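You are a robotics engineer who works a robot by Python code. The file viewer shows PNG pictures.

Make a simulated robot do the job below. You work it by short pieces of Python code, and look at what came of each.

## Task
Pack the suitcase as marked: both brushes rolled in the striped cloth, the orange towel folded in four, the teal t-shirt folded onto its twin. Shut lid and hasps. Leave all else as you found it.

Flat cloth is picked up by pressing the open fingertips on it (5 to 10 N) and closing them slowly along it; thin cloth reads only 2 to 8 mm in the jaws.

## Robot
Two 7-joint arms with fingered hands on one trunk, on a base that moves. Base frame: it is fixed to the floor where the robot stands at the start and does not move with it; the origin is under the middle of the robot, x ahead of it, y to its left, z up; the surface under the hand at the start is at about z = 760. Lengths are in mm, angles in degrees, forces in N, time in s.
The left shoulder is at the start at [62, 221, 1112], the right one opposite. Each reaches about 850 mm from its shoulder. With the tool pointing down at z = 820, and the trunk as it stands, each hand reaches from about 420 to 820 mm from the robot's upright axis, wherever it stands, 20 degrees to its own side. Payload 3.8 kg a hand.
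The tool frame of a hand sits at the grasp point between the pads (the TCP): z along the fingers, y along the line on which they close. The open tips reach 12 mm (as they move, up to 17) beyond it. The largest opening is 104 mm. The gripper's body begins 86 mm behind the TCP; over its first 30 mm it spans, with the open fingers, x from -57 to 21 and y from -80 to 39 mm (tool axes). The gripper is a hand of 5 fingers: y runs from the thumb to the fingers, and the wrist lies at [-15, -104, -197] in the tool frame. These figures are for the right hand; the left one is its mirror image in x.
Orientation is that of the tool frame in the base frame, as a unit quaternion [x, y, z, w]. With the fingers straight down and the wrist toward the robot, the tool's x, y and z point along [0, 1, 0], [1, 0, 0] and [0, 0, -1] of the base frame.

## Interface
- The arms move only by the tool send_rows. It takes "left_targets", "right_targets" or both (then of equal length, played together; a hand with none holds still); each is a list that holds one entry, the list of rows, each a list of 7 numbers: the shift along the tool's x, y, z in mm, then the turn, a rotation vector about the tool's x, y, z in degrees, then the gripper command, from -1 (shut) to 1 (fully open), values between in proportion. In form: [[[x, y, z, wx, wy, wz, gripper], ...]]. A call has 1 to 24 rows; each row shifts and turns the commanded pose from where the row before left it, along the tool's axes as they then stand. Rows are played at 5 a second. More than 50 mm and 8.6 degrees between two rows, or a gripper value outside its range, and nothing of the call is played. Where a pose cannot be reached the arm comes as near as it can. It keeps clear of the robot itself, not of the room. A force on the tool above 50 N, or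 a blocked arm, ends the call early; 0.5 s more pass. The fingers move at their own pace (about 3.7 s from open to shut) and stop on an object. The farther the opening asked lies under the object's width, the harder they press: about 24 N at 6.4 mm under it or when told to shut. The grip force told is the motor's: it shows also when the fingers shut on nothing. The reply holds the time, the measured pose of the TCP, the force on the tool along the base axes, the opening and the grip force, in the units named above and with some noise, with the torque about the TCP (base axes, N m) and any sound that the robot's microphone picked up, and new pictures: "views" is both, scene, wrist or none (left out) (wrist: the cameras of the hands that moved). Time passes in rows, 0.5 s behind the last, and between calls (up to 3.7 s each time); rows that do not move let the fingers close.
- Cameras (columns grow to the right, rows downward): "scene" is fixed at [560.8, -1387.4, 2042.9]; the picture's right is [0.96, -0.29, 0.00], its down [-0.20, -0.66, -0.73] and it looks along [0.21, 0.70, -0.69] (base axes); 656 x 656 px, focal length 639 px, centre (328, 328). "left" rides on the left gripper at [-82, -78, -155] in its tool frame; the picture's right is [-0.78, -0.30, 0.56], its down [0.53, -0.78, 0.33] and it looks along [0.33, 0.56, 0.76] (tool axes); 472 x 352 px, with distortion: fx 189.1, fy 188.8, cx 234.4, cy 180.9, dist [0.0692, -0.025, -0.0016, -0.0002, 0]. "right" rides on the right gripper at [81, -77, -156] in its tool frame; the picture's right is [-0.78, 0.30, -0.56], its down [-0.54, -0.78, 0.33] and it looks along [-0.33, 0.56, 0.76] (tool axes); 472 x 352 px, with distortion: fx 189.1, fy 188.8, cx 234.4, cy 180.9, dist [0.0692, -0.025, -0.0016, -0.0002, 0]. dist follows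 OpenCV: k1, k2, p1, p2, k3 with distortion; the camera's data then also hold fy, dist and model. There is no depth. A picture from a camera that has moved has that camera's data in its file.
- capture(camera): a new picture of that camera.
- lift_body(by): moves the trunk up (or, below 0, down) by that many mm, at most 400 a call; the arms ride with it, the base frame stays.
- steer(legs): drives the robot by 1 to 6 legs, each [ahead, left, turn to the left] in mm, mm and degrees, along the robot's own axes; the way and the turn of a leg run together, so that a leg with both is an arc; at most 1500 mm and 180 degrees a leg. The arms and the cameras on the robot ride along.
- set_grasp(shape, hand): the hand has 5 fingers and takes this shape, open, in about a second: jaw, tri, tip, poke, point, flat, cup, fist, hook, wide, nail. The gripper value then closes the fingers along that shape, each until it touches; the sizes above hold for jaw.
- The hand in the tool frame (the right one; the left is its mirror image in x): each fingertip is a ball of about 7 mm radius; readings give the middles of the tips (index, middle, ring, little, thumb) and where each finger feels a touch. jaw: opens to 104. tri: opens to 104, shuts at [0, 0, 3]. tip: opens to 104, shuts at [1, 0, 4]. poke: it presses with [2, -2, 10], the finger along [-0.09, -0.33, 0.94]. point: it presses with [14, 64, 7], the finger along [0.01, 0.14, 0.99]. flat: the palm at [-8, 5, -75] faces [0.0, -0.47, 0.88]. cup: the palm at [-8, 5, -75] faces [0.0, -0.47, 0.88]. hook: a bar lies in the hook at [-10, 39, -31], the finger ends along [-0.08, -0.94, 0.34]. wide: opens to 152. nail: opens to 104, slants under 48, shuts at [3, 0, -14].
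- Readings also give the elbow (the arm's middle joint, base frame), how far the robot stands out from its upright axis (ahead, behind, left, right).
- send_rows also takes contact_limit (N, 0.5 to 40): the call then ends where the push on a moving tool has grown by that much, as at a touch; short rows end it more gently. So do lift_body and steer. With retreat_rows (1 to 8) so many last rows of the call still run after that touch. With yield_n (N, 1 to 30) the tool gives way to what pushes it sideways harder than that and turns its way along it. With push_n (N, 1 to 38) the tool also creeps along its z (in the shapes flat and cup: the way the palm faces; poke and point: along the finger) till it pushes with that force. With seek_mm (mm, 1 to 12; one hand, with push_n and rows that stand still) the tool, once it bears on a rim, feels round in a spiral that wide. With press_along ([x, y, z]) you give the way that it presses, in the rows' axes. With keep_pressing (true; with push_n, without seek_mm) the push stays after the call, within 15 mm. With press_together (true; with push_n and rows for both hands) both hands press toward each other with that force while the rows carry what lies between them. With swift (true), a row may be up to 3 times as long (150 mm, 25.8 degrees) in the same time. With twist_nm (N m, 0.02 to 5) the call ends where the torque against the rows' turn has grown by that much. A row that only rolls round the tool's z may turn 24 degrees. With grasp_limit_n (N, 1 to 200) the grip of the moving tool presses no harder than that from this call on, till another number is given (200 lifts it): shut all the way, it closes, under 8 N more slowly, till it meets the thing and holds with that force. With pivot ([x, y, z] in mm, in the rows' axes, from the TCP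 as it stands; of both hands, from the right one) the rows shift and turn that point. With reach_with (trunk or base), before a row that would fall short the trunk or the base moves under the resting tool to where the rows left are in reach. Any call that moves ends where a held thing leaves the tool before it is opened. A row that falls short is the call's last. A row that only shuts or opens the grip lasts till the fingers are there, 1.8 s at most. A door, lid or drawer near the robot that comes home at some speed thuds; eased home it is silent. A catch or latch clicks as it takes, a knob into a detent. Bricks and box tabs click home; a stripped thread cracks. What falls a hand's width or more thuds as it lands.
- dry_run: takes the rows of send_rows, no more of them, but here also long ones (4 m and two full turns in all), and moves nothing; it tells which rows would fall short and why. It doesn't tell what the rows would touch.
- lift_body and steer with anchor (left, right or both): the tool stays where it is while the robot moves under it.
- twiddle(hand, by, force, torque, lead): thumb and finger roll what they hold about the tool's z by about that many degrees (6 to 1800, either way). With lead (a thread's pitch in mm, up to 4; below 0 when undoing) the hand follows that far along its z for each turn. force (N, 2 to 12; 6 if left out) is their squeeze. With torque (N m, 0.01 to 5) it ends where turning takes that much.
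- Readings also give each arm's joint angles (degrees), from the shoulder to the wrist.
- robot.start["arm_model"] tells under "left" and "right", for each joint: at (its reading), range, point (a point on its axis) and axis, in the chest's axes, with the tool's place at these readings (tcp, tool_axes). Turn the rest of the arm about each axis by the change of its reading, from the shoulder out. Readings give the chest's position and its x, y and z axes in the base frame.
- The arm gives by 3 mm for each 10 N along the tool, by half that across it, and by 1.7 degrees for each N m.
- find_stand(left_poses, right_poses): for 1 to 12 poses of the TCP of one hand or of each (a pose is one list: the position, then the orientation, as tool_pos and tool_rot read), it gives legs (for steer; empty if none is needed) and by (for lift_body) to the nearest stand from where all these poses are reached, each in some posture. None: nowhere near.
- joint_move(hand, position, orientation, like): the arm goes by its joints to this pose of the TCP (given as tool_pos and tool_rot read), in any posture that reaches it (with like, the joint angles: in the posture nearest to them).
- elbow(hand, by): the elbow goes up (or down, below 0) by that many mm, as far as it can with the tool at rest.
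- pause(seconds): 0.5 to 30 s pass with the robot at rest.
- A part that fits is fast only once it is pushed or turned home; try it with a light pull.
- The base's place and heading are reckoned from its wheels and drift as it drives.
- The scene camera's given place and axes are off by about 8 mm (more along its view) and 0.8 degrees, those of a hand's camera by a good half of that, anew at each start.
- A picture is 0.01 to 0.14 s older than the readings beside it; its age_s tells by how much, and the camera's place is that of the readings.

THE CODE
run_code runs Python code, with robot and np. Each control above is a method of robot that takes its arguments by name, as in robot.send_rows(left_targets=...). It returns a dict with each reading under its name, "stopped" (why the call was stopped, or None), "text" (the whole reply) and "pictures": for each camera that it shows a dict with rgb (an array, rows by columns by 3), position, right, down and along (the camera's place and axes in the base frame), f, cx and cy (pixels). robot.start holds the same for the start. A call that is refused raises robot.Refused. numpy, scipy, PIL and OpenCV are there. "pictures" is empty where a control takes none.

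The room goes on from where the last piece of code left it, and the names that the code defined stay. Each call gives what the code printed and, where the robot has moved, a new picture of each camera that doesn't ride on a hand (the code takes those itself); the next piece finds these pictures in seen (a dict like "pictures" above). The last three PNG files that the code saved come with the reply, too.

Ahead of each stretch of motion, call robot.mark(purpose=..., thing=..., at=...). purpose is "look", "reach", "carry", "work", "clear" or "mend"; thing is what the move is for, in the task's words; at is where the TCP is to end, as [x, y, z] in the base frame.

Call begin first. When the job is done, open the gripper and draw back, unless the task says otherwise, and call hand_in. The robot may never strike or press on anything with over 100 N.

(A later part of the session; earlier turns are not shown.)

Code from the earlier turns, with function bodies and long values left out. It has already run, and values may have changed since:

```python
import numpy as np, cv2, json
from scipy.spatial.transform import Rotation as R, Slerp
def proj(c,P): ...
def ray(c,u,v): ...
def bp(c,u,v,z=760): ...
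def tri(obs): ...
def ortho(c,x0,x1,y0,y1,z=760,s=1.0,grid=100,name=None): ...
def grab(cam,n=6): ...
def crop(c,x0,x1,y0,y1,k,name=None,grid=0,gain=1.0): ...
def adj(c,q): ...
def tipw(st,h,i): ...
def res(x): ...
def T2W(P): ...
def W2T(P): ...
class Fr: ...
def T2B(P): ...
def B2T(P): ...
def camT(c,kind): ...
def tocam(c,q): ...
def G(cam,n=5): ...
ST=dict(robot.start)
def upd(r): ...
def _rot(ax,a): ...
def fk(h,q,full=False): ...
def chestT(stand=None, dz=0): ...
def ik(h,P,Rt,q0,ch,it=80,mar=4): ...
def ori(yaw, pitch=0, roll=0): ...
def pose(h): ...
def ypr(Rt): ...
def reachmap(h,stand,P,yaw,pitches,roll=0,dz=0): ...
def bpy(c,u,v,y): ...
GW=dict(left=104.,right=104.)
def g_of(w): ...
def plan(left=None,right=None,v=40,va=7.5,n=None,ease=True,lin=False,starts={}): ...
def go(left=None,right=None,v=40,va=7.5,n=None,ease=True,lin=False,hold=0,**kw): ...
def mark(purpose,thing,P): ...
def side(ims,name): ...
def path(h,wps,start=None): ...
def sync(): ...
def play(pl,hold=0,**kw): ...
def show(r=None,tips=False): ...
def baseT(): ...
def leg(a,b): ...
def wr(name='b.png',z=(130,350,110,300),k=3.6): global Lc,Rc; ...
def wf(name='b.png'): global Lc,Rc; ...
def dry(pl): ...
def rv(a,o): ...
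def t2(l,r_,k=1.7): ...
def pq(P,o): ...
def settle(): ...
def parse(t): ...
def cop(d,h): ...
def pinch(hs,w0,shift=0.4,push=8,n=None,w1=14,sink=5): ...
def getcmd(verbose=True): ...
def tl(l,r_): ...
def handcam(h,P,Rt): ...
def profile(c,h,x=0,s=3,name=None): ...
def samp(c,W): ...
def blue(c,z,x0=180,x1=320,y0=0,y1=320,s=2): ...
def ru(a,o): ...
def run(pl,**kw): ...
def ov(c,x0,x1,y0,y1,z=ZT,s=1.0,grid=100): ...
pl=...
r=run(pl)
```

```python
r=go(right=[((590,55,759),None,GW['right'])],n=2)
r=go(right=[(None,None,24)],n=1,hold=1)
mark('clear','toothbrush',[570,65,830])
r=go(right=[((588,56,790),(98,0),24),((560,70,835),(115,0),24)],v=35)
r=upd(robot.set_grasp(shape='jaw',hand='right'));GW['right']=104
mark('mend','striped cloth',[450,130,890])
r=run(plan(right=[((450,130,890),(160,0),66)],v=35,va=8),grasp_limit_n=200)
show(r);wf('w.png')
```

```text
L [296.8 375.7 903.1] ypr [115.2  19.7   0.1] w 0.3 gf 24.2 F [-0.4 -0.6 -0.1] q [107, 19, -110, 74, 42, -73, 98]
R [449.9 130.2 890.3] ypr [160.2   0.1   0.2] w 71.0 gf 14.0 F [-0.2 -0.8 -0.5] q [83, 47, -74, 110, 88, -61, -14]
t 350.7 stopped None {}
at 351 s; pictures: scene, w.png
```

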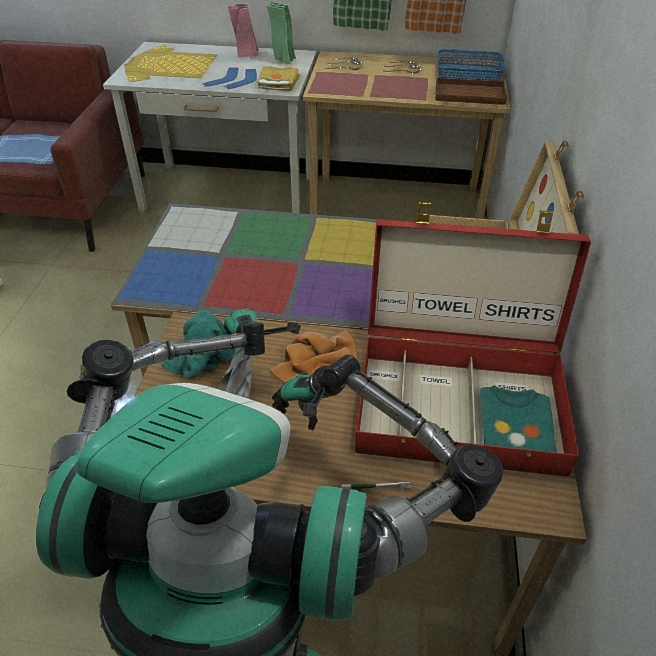

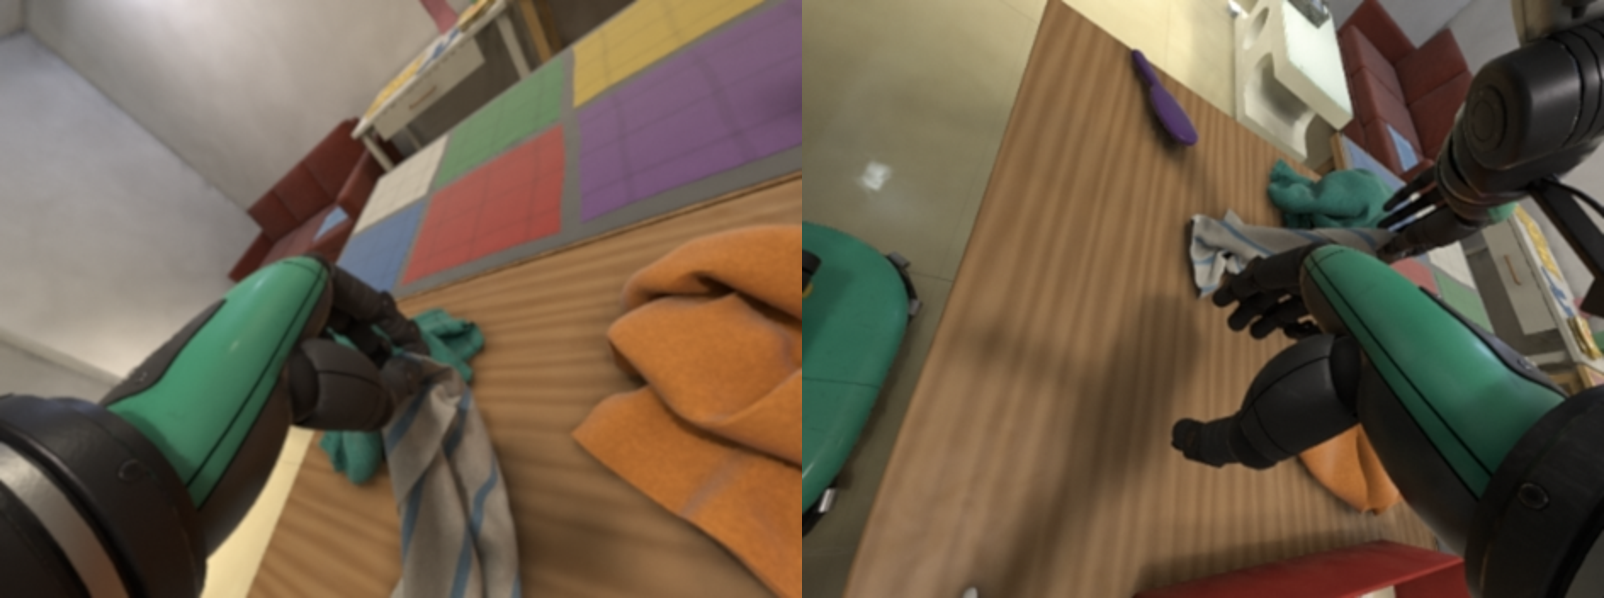

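```python
Rc=G('right',10)
crop(Rc,200,380,90,210,7,'a.png',grid=20,gain=1.2)
for p in [(229,128),(236,173),(252,125),(250,158)]: print(p,bp(Rc,*p,765))
```

```text
(229, 128) [231.7 196.6 765. ]
(236, 173) [332.7 215.3 765. ]
(252, 125) [193.6 260.2 765. ]
(250, 158) [286.4 251.6 765. ]
at 351 s; pictures: a.png
```

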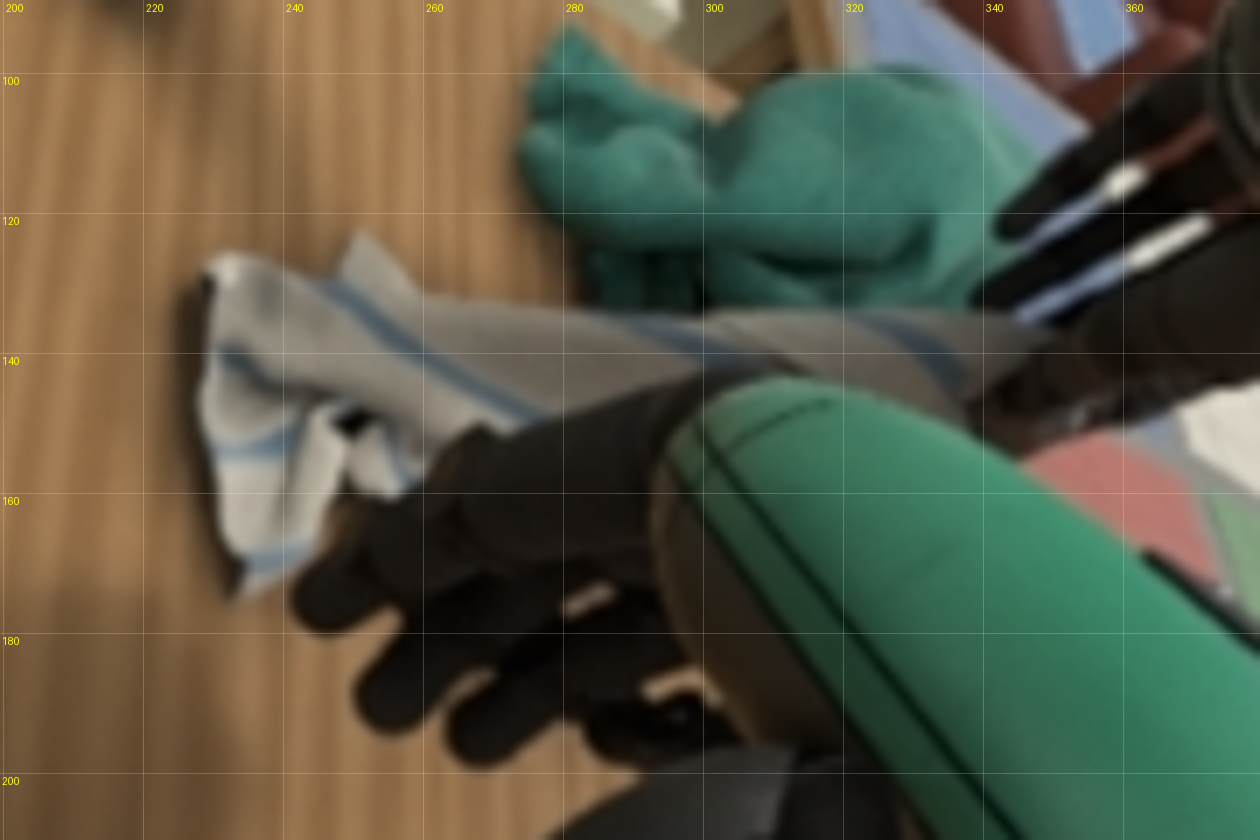

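```python
pl=plan(left=[((340,290,1010),(95,30),0),((430,230,1175),(70,45),0)],right=[((520,125,910),(158,15),66),((590,130,930),(155,35),66)],v=35,va=7)
print(dry(pl)[:600], len(pl['right']['rows']))
```

```text
every row is in reach 11
at 351 s; pictures: scene
```

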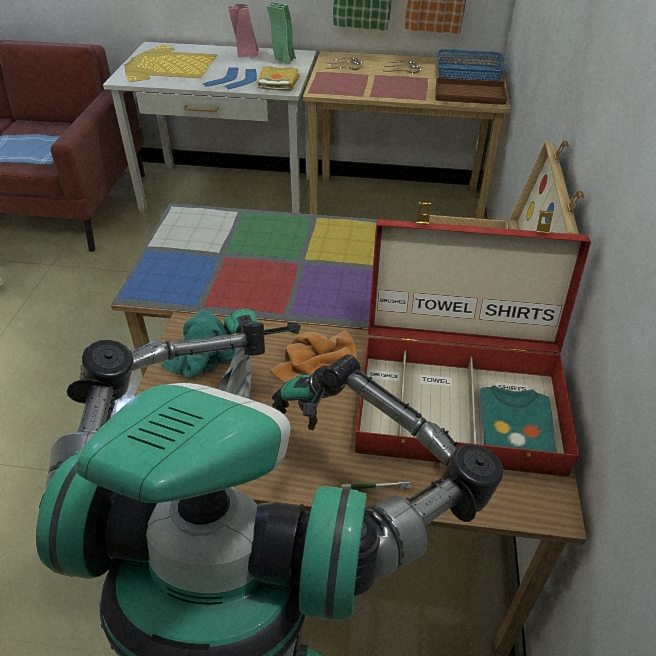

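```python
mark('mend','striped cloth',[430,230,1175])
r=play(pl,hold=3)
show(r);wf('w.png');S=G('scene',8);crop(S,220,400,220,440,5,'a.png',grid=20)
```

```text
L [ 430.2  229.6 1174.8] ypr [70.  45.1 -0. ] w 0.6 gf 24.1 F [-0.8 -1.   0.2] q [132, 37, -100, 117, 34, -60, 88]
R [590.6 130.2 929.9] ypr [155.   34.8  -0.1] w 68.2 gf 0.0 F [-0.6 -1.1 -0.9] q [54, 81, -54, 112, 149, -39, -78]
t 353.7 stopped None {'left_mean force': [-1.17, -0.69, 0.3], 'right_mean force': [-0.95, -0.66, -0.69]}
at 359 s; pictures: scene, w.png, a.png
```

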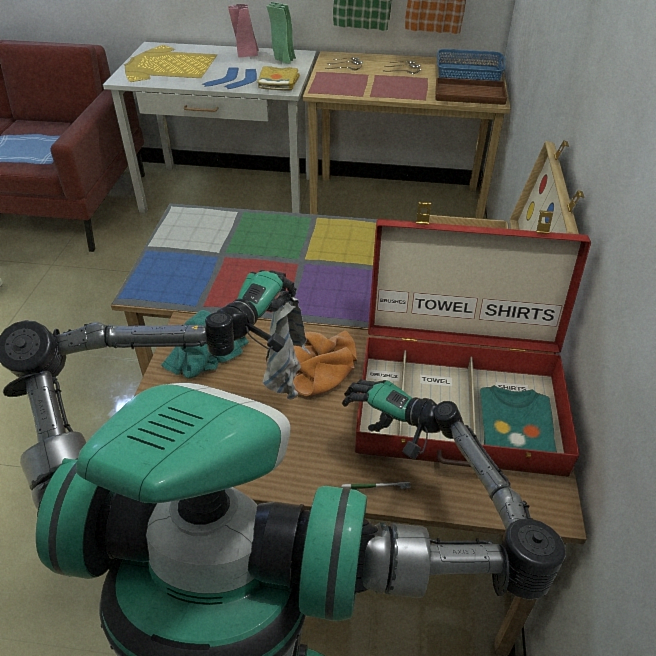

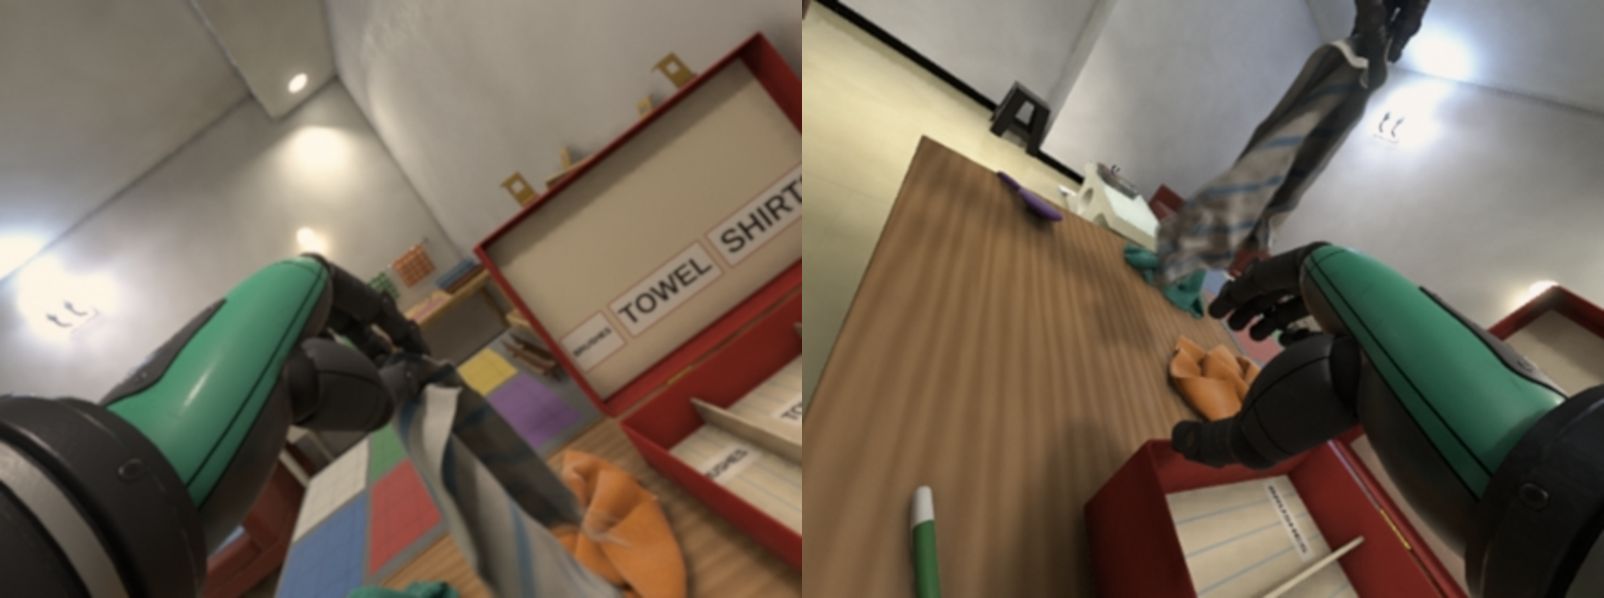

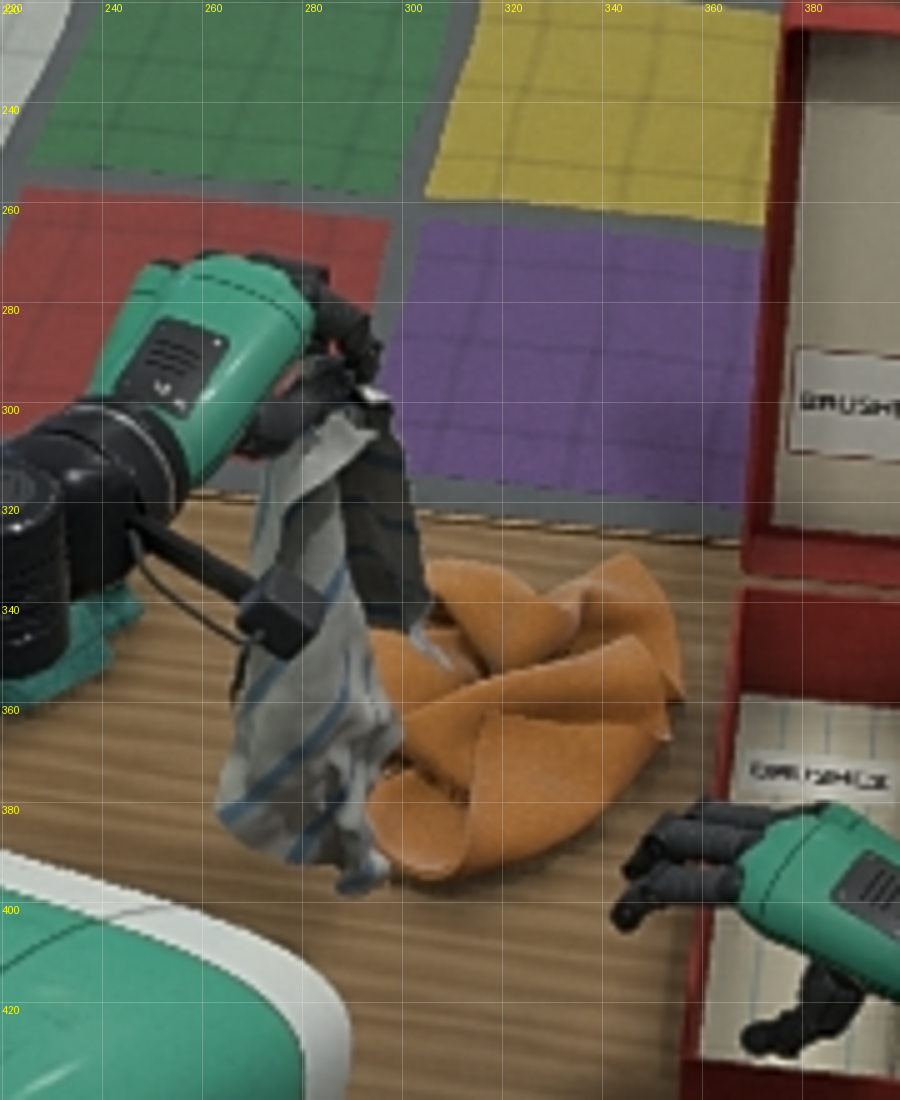

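```python
Rc=G('right',8);S=G('scene',8);Lc=G('left',5)
side([crop(Rc,190,370,0,200,5,grid=20,gain=1.5),crop(S,245,325,280,405,8,grid=20,gain=1.3)],'a.png')
```

```text
at 359 s; pictures: a.png
```

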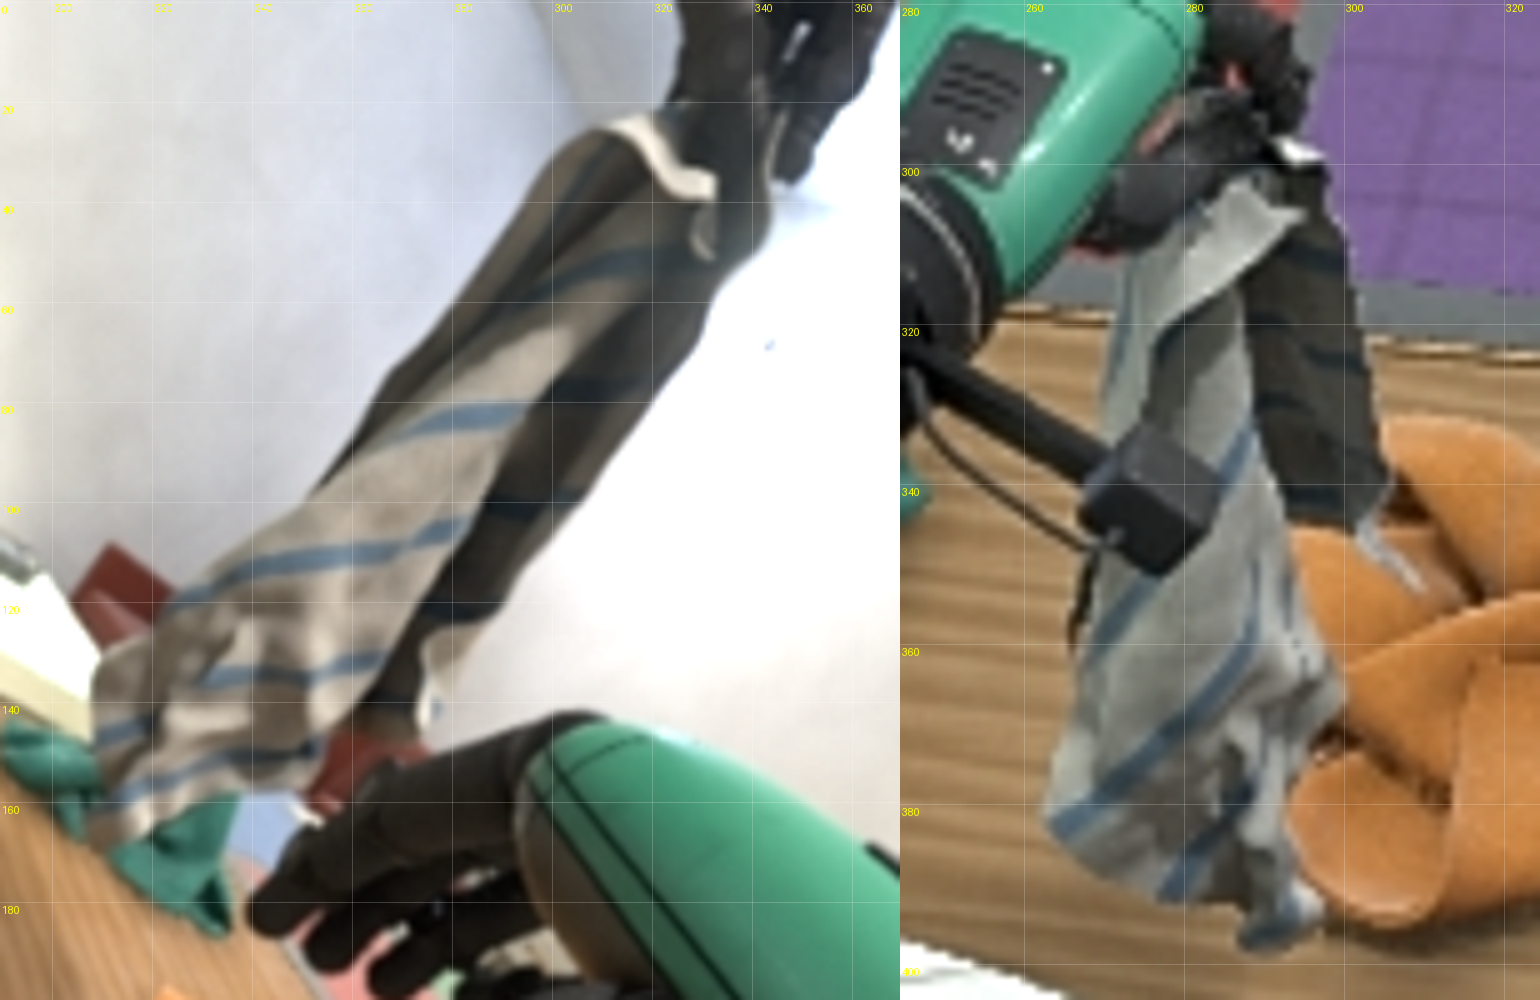

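```python
print(tri([(Rc,208,168),(S,290,397)]))
print(tri([(Rc,276,146),(S,309.5,353)]))
print(tri([(Rc,209,131),(S,263,381)]))
print(tri([(Rc,250,158),(S,299,365)]))
print(tri([(Rc,332,38),(S,295,306)]))
print(tri([(Rc,289,121),(S,305,340)]))
crop(Lc,200,400,190,352,5,'a.png',grid=20,gain=1.5)
```

```text
(array([430.5, 196.8, 889.5]), [4.931896572473758, 4.931896572473787])
(array([471.3, 247.9, 996. ]), [2.125743920422207, 2.1257439204220505])
(array([368.2, 193.3, 936.2]), [7.913254324588077, 7.913254324588031])
(array([444.4, 248.4, 949.1]), [4.072301569426383, 4.072301569426614])
(array([ 443.2,  220.9, 1155.9]), [7.037818706509779, 7.037818706509542])
(array([ 461.3,  243.4, 1039.5]), [3.5601488878737504, 3.560148887873621])
at 359 s; pictures: a.png
```

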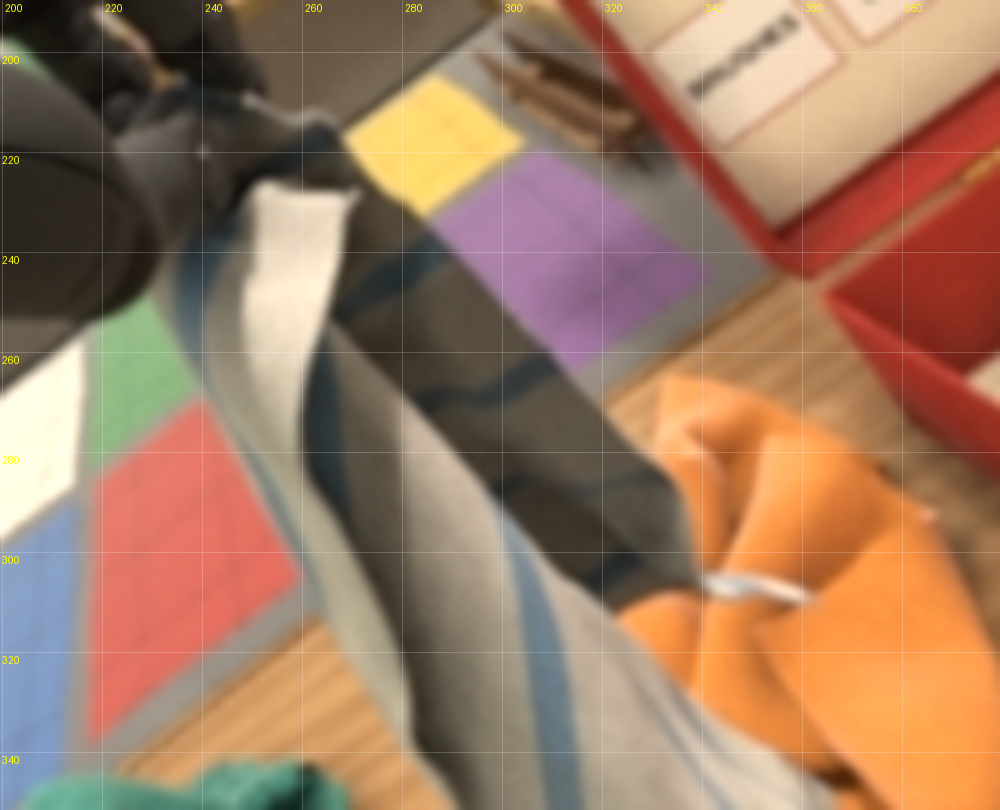

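```python
def fr(y,z):
    z=np.array(z,float);z/=np.linalg.norm(z);y=np.array(y,float);y-=z*(y@z);y/=np.linalg.norm(y)
    return R.from_matrix(np.array([np.cross(y,z),y,z]).T)
oK=fr((0.1,0.95,0.3),(-0.88,0.25,-0.40));print(oK.as_matrix().T,ypr(oK))
PK=np.array([463,246,1012.]);Pa=PK-oK.apply([0,0,65])
pl=plan(right=[(Pa,oK,46)],v=35,va=8);print(dry(pl)[:400],len(pl['right']['rows']))
mark('mend','striped cloth',PK)
r=run(pl,hold=1);show(r)
Rc=G('right',6);S=G('scene',6)
side([crop(Rc,120,400,40,300,3.5,grid=20,gain=1.3),crop(S,255,375,280,405,7,grid=20,gain=1.3)],'a.png')
print(proj(Rc,PK),proj(S,PK))
```

```text
[[-0.5 -0.2  0.9]
 [ 0.1  0.9  0.3]
 [-0.9  0.3 -0.4]] [116.2  37.9  59.5]
every row is in reach 10
L [ 430.5  230.1 1175.1] ypr [70.  45.1 -0. ] w 0.6 gf 24.1 F [-0.8 -1.   0.2] q [132, 37, -99, 117, 35, -60, 88]
R [ 520.5  230.1 1038. ] ypr [116.9  38.5  59.5] w 46.2 gf 0.0 F [-0.7 -0.9 -0.7] q [112, 70, -110, 114, 129, 3, 22]
t 361.8 stopped None {}
[205.3 222.2] [305.  348.9]
at 362 s; pictures: scene, a.png
```

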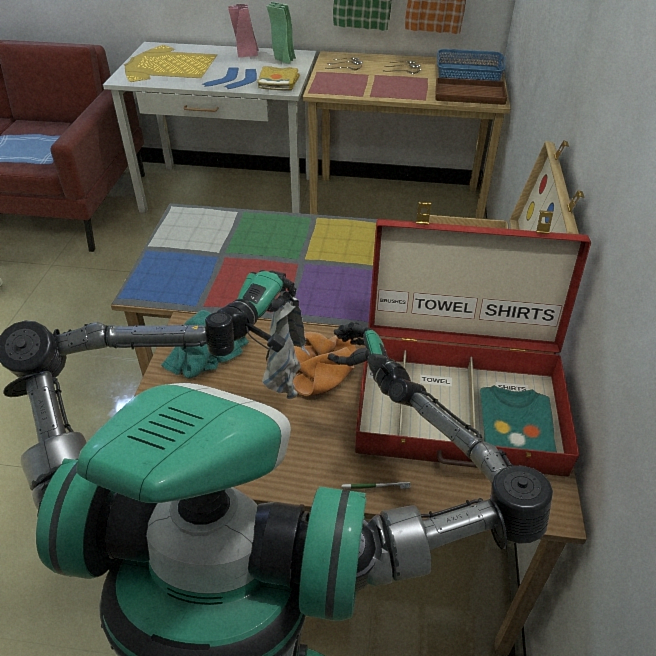

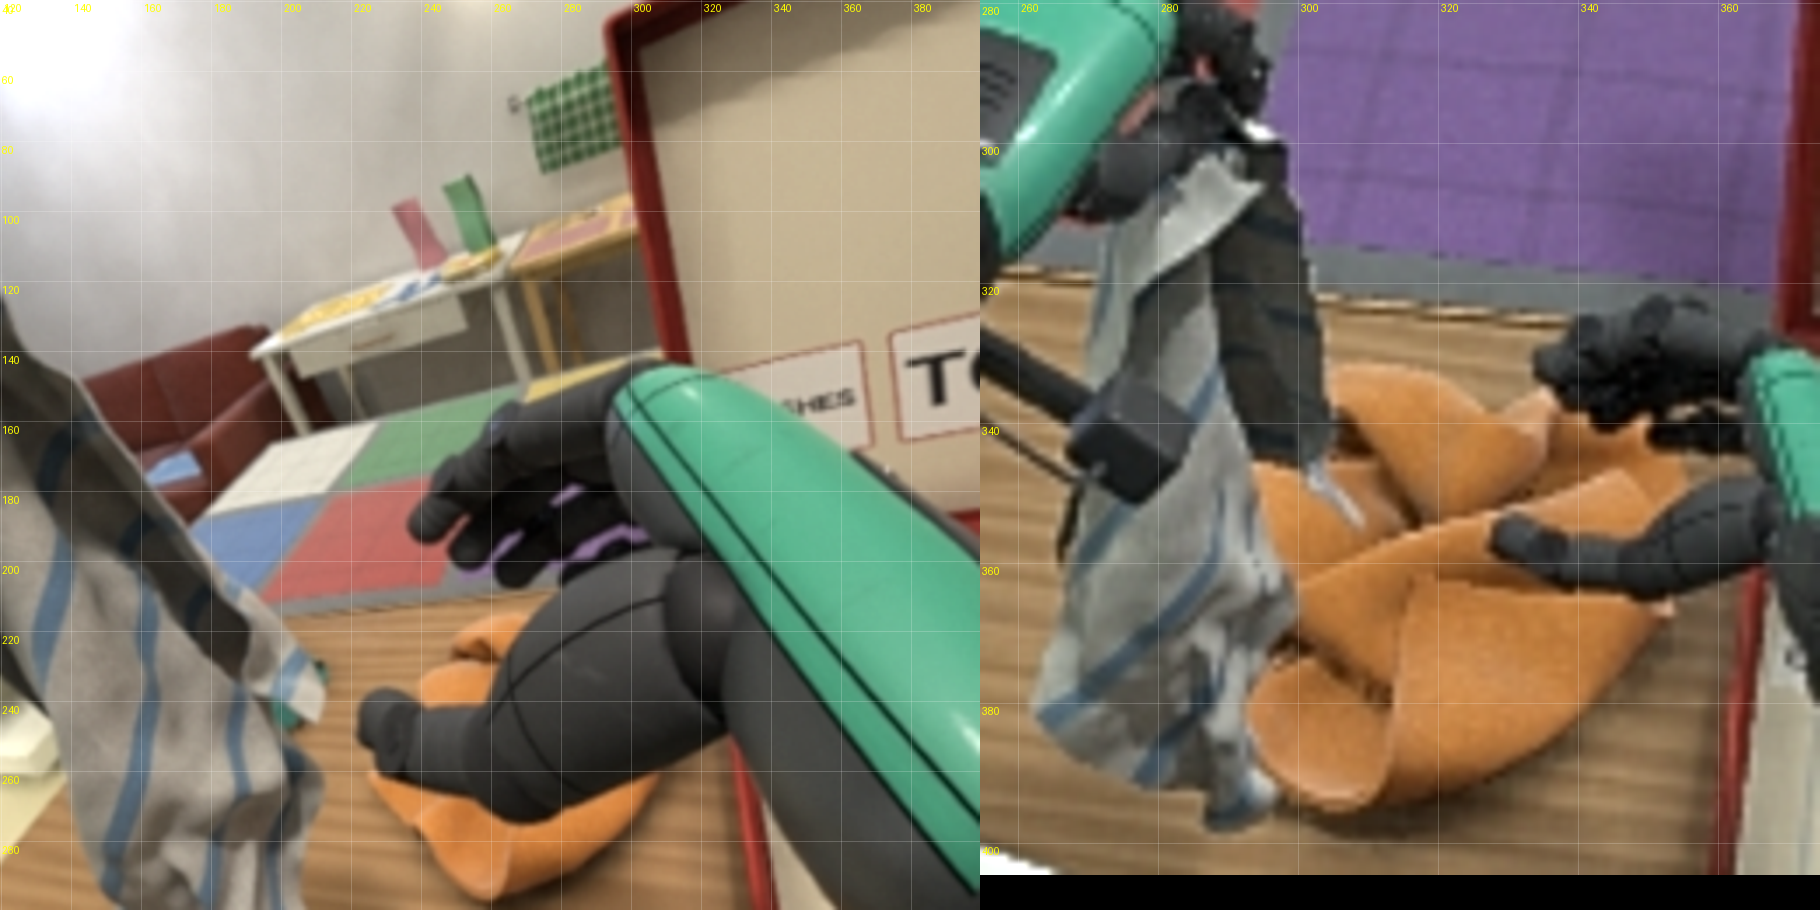

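```python
print(tri([(Rc,211,244),(S,309.2,354.3)]))
print(tri([(Rc,189,232),(S,301,345.5)]))
print(tri([(Rc,187,212),(S,305,340)]))
print(tri([(Rc,165,185),(S,302,331)]))
P,Rt=pose('right');tips=P+Rt.apply(ST['right_fingertips']);print(tips,proj(S,tips),proj(Rc,tips))
```

```text
(array([ 475.1,  229.1, 1003.3]), [7.0853633083049745, 7.085363308304838])
(array([ 455.7,  229.9, 1025.3]), [9.02977037785596, 9.029770377856117])
(array([ 464.5,  232.5, 1047.1]), [5.04533275946833, 5.045332759468122])
(array([ 460.1,  227.8, 1083.1]), [1.7180903040668718, 1.7180903040670654])
[[ 517.1  256.7 1050.9]
 [ 525.5  262.  1035.8]
 [ 535.6  266.4 1023.8]
 [ 554.2  267.3 1016.6]
 [ 514.9  202.3 1028.1]] [[329.2 335.7]
 [333.2 339.2]
 [337.8 342.1]
 [345.9 344.8]
 [324.9 360. ]] [[235.4 186. ]
 [248.2 193.5]
 [260.8 198.7]
 [278.9 201.6]
 [223.6 240.4]]
at 362 s; pictures: none, as the robot has not moved
```

```python
for a,b in [((211,244),(309.2,354.3)),((189,232),(301,345.5)),((187,212),(305,340)),((165,185),(302,331))]:
    print(tri([(Rc,a[0]-3,a[1]-1),(S,b[0]-4.5,b[1]+4.5)]))
```

```text
(array([464. , 232.5, 992.1]), [1.1370821435503542, 1.1370821435501652])
(array([ 445.8,  230.7, 1017.6]), [2.8090543651397946, 2.809054365139916])
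(array([ 456.2,  231.3, 1041.8]), [1.4612305556204546, 1.4612305556204528])
(array([ 453.4,  224.5, 1080. ]), [4.866231784681883, 4.866231784681983])
at 362 s; pictures: none, as the robot has not moved
```

```python
PK=np.array([457,233,1011.]);mark('mend','striped cloth',PK)
r=run(plan(right=[(PK,oK,36)],v=25),hold=1)
Rc=G('right',3);a=crop(Rc,150,330,130,300,4.5,gain=1.3)
r=go(right=[(None,None,0)],n=1,hold=2);show(r,True)
Rc=G('right',4);side([a,crop(Rc,150,330,130,300,4.5,gain=1.3)],'a.png')
```

```text
L [ 430.1  230.  1175.2] ypr [70.  45.1 -0. ] w 0.6 gf 24.1 F [-0.9 -1.1  0.4] q [132, 37, -99, 117, 35, -60, 88]
   tips [[-9.6, 9.5, 3.8], [12.0, 6.8, 2.5], [27.7, 2.1, -0.3], [43.2, 4.4, -12.5], [-1.0, 0.1, -0.1]]
R [ 456.7  233.6 1012.1] ypr [116.6  38.1  59.7] w 0.0 gf 24.3 F [-0.3 -0.8 -0.7] q [121, 56, -125, 114, 136, 18, 21]
   tips [[7.0, 2.9, 4.3], [-12.8, -1.2, 3.4], [-27.6, -0.9, -0.4], [-43.5, 1.2, -12.0], [-1.7, 0.0, 2.9]]
t 366.6 stopped None {'left_mean force': [-1.3, -0.66, 0.41], 'right_mean force': [-0.76, -0.57, -0.73]}
at 369 s; pictures: scene, a.png
```

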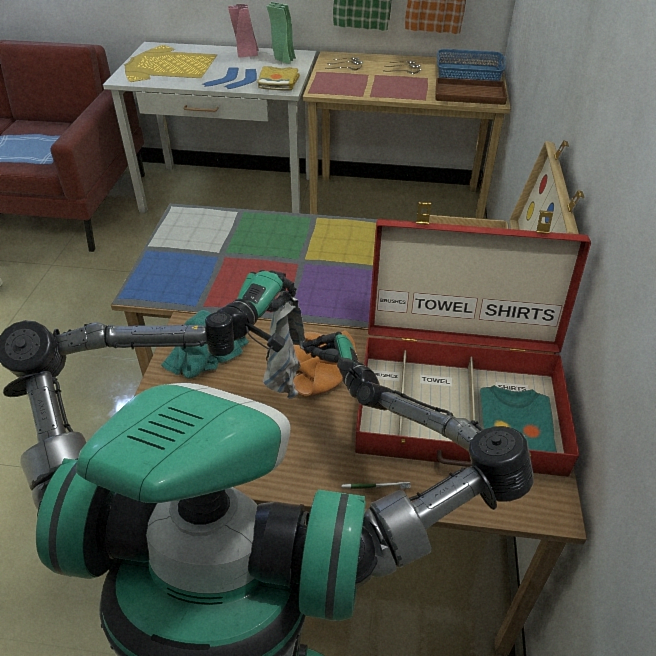

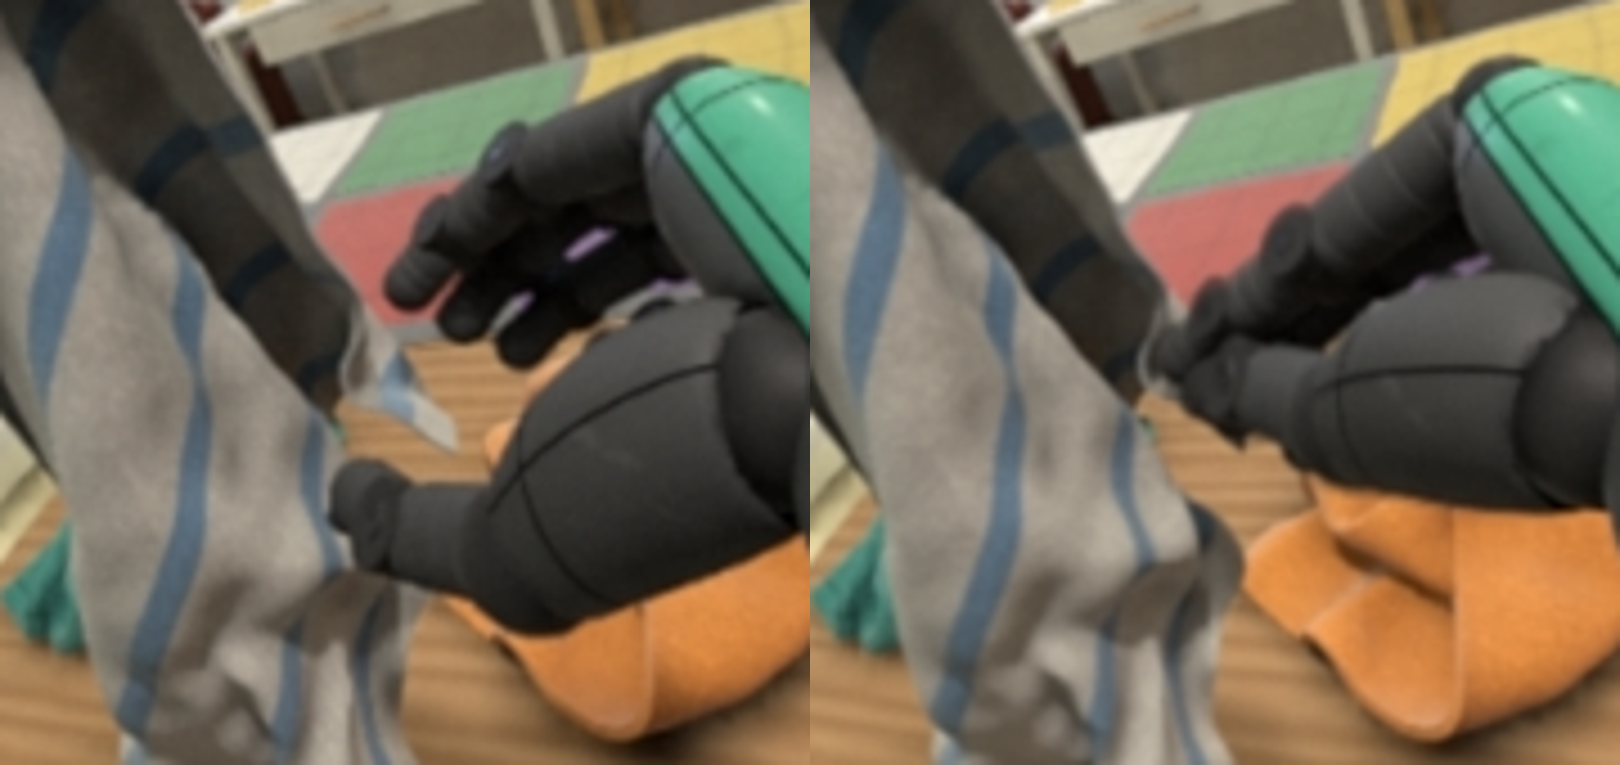

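```python
def camat(c,h,P,o):
    P0,R0=pose(h);D=o*R0.inv();d=dict(c)
    d['position']=np.array(P)+D.apply(np.array(c['position'])-P0)
    for k in('right','down','along'): d[k]=D.apply(c[k])
    return d
C1=camat(Rc,'right',(520.5,230.1,1038.0),ori(116.9,38.5,59.5))
C0=camat(Rc,'right',(590.6,130.2,929.9),ori(155,34.8,-0.1))
k=4.5
for a,b,c0,s in [((211,244),(457,450),(276,146),(309.2,354.3)),((189,232),(342,400),None,(301,345.5)),((187,212),(355,300),(289,121),(305,340))]:
    o=[(C1,a[0]-.5,a[1]-.5),(Rc,150+b[0]/k-.5,130+b[1]/k-.5)]
    print(tri(o))
    if c0: print('  ',tri(o+[(C0,c0[0]-.5,c0[1]-.5)]))
    print('  ',tri(o+[(S,*s)]))
print(tri([(C1,211,244),(Rc,150+457/k,130+450/k),(Lc,362,309)]))
print(Rc['position'],ray(Rc,240,218))
```

```text
(array([465.6, 232.5, 988.4]), [0.5503631277167872, 0.5503631277167975])
   (array([473.4, 229.5, 994.8]), [2.984507650067406, 5.243955671209887, 8.175511550484387])
   (array([ 473.9,  226.3, 1002.1]), [4.103094922283157, 6.202957350251009, 9.86785049737405])
(array([ 444.7,  230.7, 1009.1]), [2.408254884167882, 2.408254884167729])
   (array([ 454.2,  226.9, 1021.9]), [4.1021053778570415, 9.629115395281861, 13.701614638511424])
(array([ 459.7,  230.4, 1037.8]), [4.315224566765153, 4.315224566765323])
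   (array([ 460.2,  233. , 1037. ]), [4.466295571686776, 5.136971131226268, 4.221006944867335])
   (array([ 462.3,  232.2, 1041.8]), [2.346725290355515, 8.662760039506432, 9.2767926190694])
(array([ 476.5,  223.8, 1003. ]), [3.24076636248757, 5.847554167260446, 8.38043844728228])
[ 544.9  103.  1117.3] [-0.4  0.7 -0.6]
at 369 s; pictures: none, as the robot has not moved
```

```python
r=go(right=[((480,230,1022),None,0)],n=2,hold=1);show(r,True)
Rc=G('right',4);S=G('scene',5);Lc=G('left',4)
side([crop(Rc,150,330,130,300,4,gain=1.3),crop(S,265,345,300,385,8,gain=1.3),crop(Lc,290,420,240,352,5,gain=1.3)],'a.png')
```

```text
L [ 429.9  230.1 1175.1] ypr [70.  45.1 -0. ] w 0.6 gf 24.0 F [-0.9 -1.1  0.3] q [132, 37, -99, 117, 35, -60, 88]
   tips [[-9.6, 9.5, 3.8], [12.0, 6.8, 2.5], [27.7, 2.1, -0.3], [43.2, 4.4, -12.5], [-1.0, 0.1, -0.1]]
R [ 479.4  230.6 1022.1] ypr [116.5  38.   59.6] w 0.0 gf 3.8 F [-0.8 -1.  -0.7] q [121, 61, -124, 115, 133, 13, 22]
   tips [[7.4, 5.7, 5.4], [-10.7, 1.7, 4.2], [-27.4, 3.3, 0.6], [-42.2, 4.8, -11.9], [0.2, -2.6, 3.2]]
t 373.8 stopped None {}
at 377 s; pictures: scene
```

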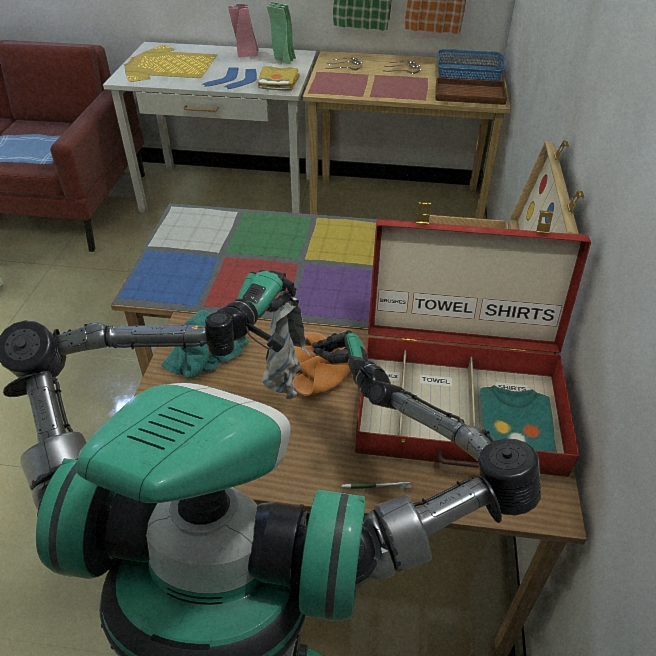

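View /tmp/a.png

```text
The path /tmp/a.png does not exist. Please provide a valid path.
```

```python
import os;print(os.getcwd())
Rc=G('right',4);S=G('scene',5);Lc=G('left',4)
side([crop(Rc,150,330,130,300,3.4,gain=1.3),crop(S,265,345,300,385,7,gain=1.3),crop(Lc,290,420,240,352,4,gain=1.3)],'a.png')
```

```text
/workdir/runs/start0
at 377 s; pictures: a.png
```

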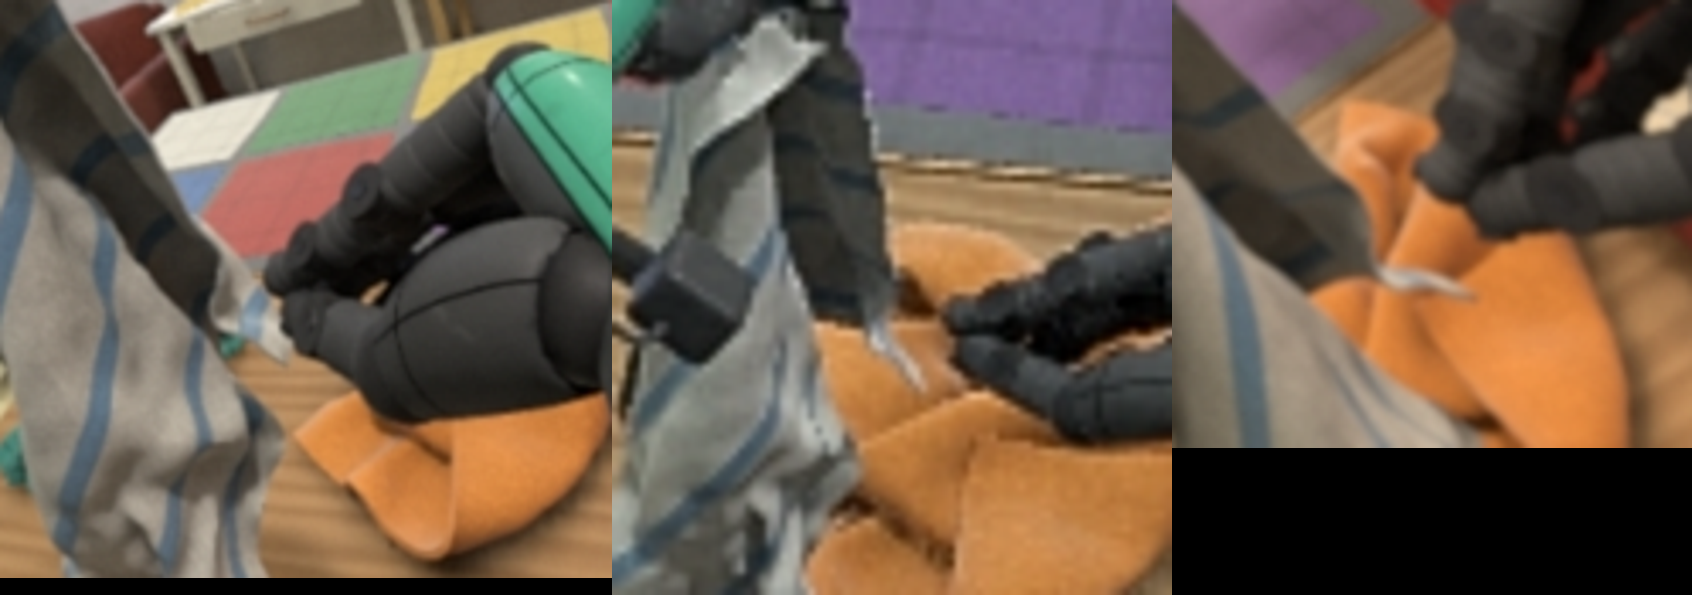

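```python
D={'idx':((234.4,210),(314.7,345.3),(357,283.8)),'th':((239,224),(315.9,350.7),(371,292)),'tip':((235,237),(309.6,355.7),(365.8,314)),'root':((212.4,224.7),(302.1,347.9),(343.3,310.8)),'up':((215.3,205),(304.5,342),(340,298))}
P,Rt=pose('right');print(P+Rt.apply(ST['right_fingertips'])[[0,4]])
for k,(a,b,c) in D.items():
    print(k,tri([(Rc,a[0]-.5,a[1]-.5),(Lc,c[0]-.5,c[1]-.5)]),tri([(Rc,a[0]-.5,a[1]-.5),(S,b[0]-.5,b[1]-.5)]))
```

```text
[[ 471.9  235.7 1028.1]
 [ 476.1  228.9 1020.2]]
idx (array([ 487.8,  223.1, 1036.8]), [5.246814309786608, 5.246814309786546]) (array([ 483.7,  232.1, 1032.1]), [7.380931693309487, 7.380931693309391])
th (array([ 492.7,  213.6, 1029.4]), [5.8142898207135705, 5.814289820713643]) (array([ 489.2,  220.2, 1026.3]), [7.992394735429709, 7.9923947354296825])
tip (array([ 476.6,  220.3, 1005.5]), [5.076314555811358, 5.076314555811118]) (array([ 475.7,  221.7, 1007.5]), [7.3961058670372, 7.396105867037044])
root (array([ 459.4,  219.8, 1024.3]), [5.618315758496199, 5.618315758496333]) (array([ 457.3,  224.4, 1024.9]), [9.161059925160655, 9.161059925160703])
up (array([ 465.4,  226.3, 1037.6]), [1.3468867043266228, 1.3468867043267092]) (array([ 460. ,  238.2, 1034.8]), [6.3500157333543825, 6.350015733354335])
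at 377 s; pictures: none, as the robot has not moved
```

```python
PK=np.array([437,238,1033.]);mark('mend','striped cloth',PK)
r=go(right=[((484,229,1036),None,28)],n=2,hold=2)
r=run(plan(right=[(PK,oK,28)],v=18),hold=1)
def three(name='a.png'):
    global Rc,S,Lc
    Rc=G('right',4);S=G('scene',5);Lc=G('left',4)
    side([crop(Rc,150,330,130,300,3.4,gain=1.3),crop(S,265,345,300,385,7,gain=1.3),crop(Lc,290,420,240,352,4,gain=1.3)],name)
show(r);three()
```

```text
L [ 430.1  230.  1175.2] ypr [70.  45.1 -0. ] w 0.6 gf 23.9 F [-0.8 -1.   0.3] q [132, 37, -99, 117, 35, -60, 88]
R [ 437.   238.  1033.6] ypr [116.6  37.9  59.6] w 27.9 gf 0.1 F [-0.3 -0.9 -0.5] q [126, 52, -128, 114, 143, 19, 19]
t 379.3 stopped None {}
at 380 s; pictures: scene, a.png
```

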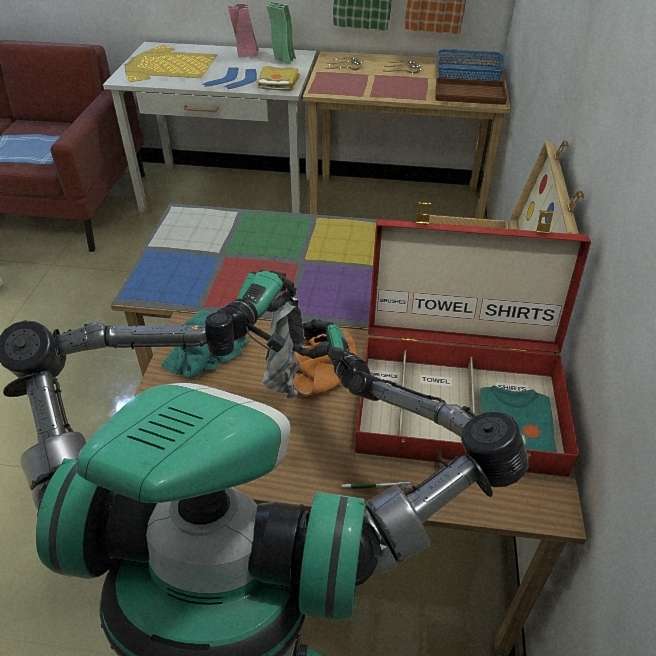

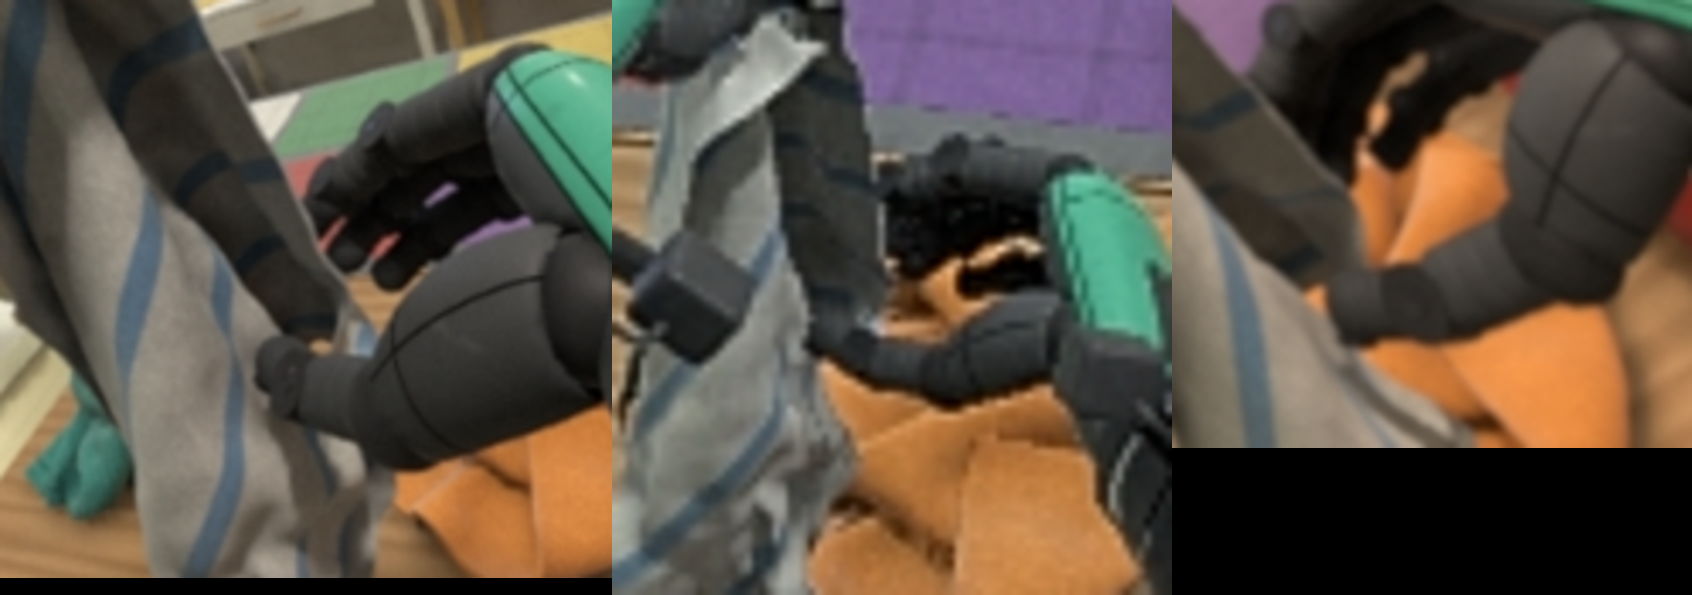

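```python
r=go(right=[(PK+oK.apply([0,2,7]),None,10)],n=3,ease=False)
r=go(right=[(None,None,0)],n=1,hold=2);show(r,True);three()
```

```text
L [ 430.1  230.  1175.2] ypr [70.  45.1 -0. ] w 0.6 gf 24.1 F [-0.9 -1.1  0.1] q [132, 37, -99, 117, 35, -60, 88]
   tips [[-9.6, 9.5, 3.8], [12.0, 6.8, 2.5], [27.7, 2.1, -0.3], [43.2, 4.4, -12.5], [-1.0, 0.1, -0.1]]
R [ 431.   242.  1031.1] ypr [116.7  38.   59.7] w 0.0 gf 23.7 F [-0.4 -0.8 -0.4] q [126, 50, -127, 113, 144, 20, 19]
   tips [[7.0, 3.8, 4.4], [-12.6, 1.9, 3.8], [-26.9, -1.1, -0.3], [-43.1, 1.0, -11.9], [-0.2, -6.0, 3.3]]
t 383.3 stopped None {'left_mean force': [-1.37, -0.67, 0.19], 'right_mean force': [-0.63, -0.52, -0.4]}
at 390 s; pictures: scene, a.png
```

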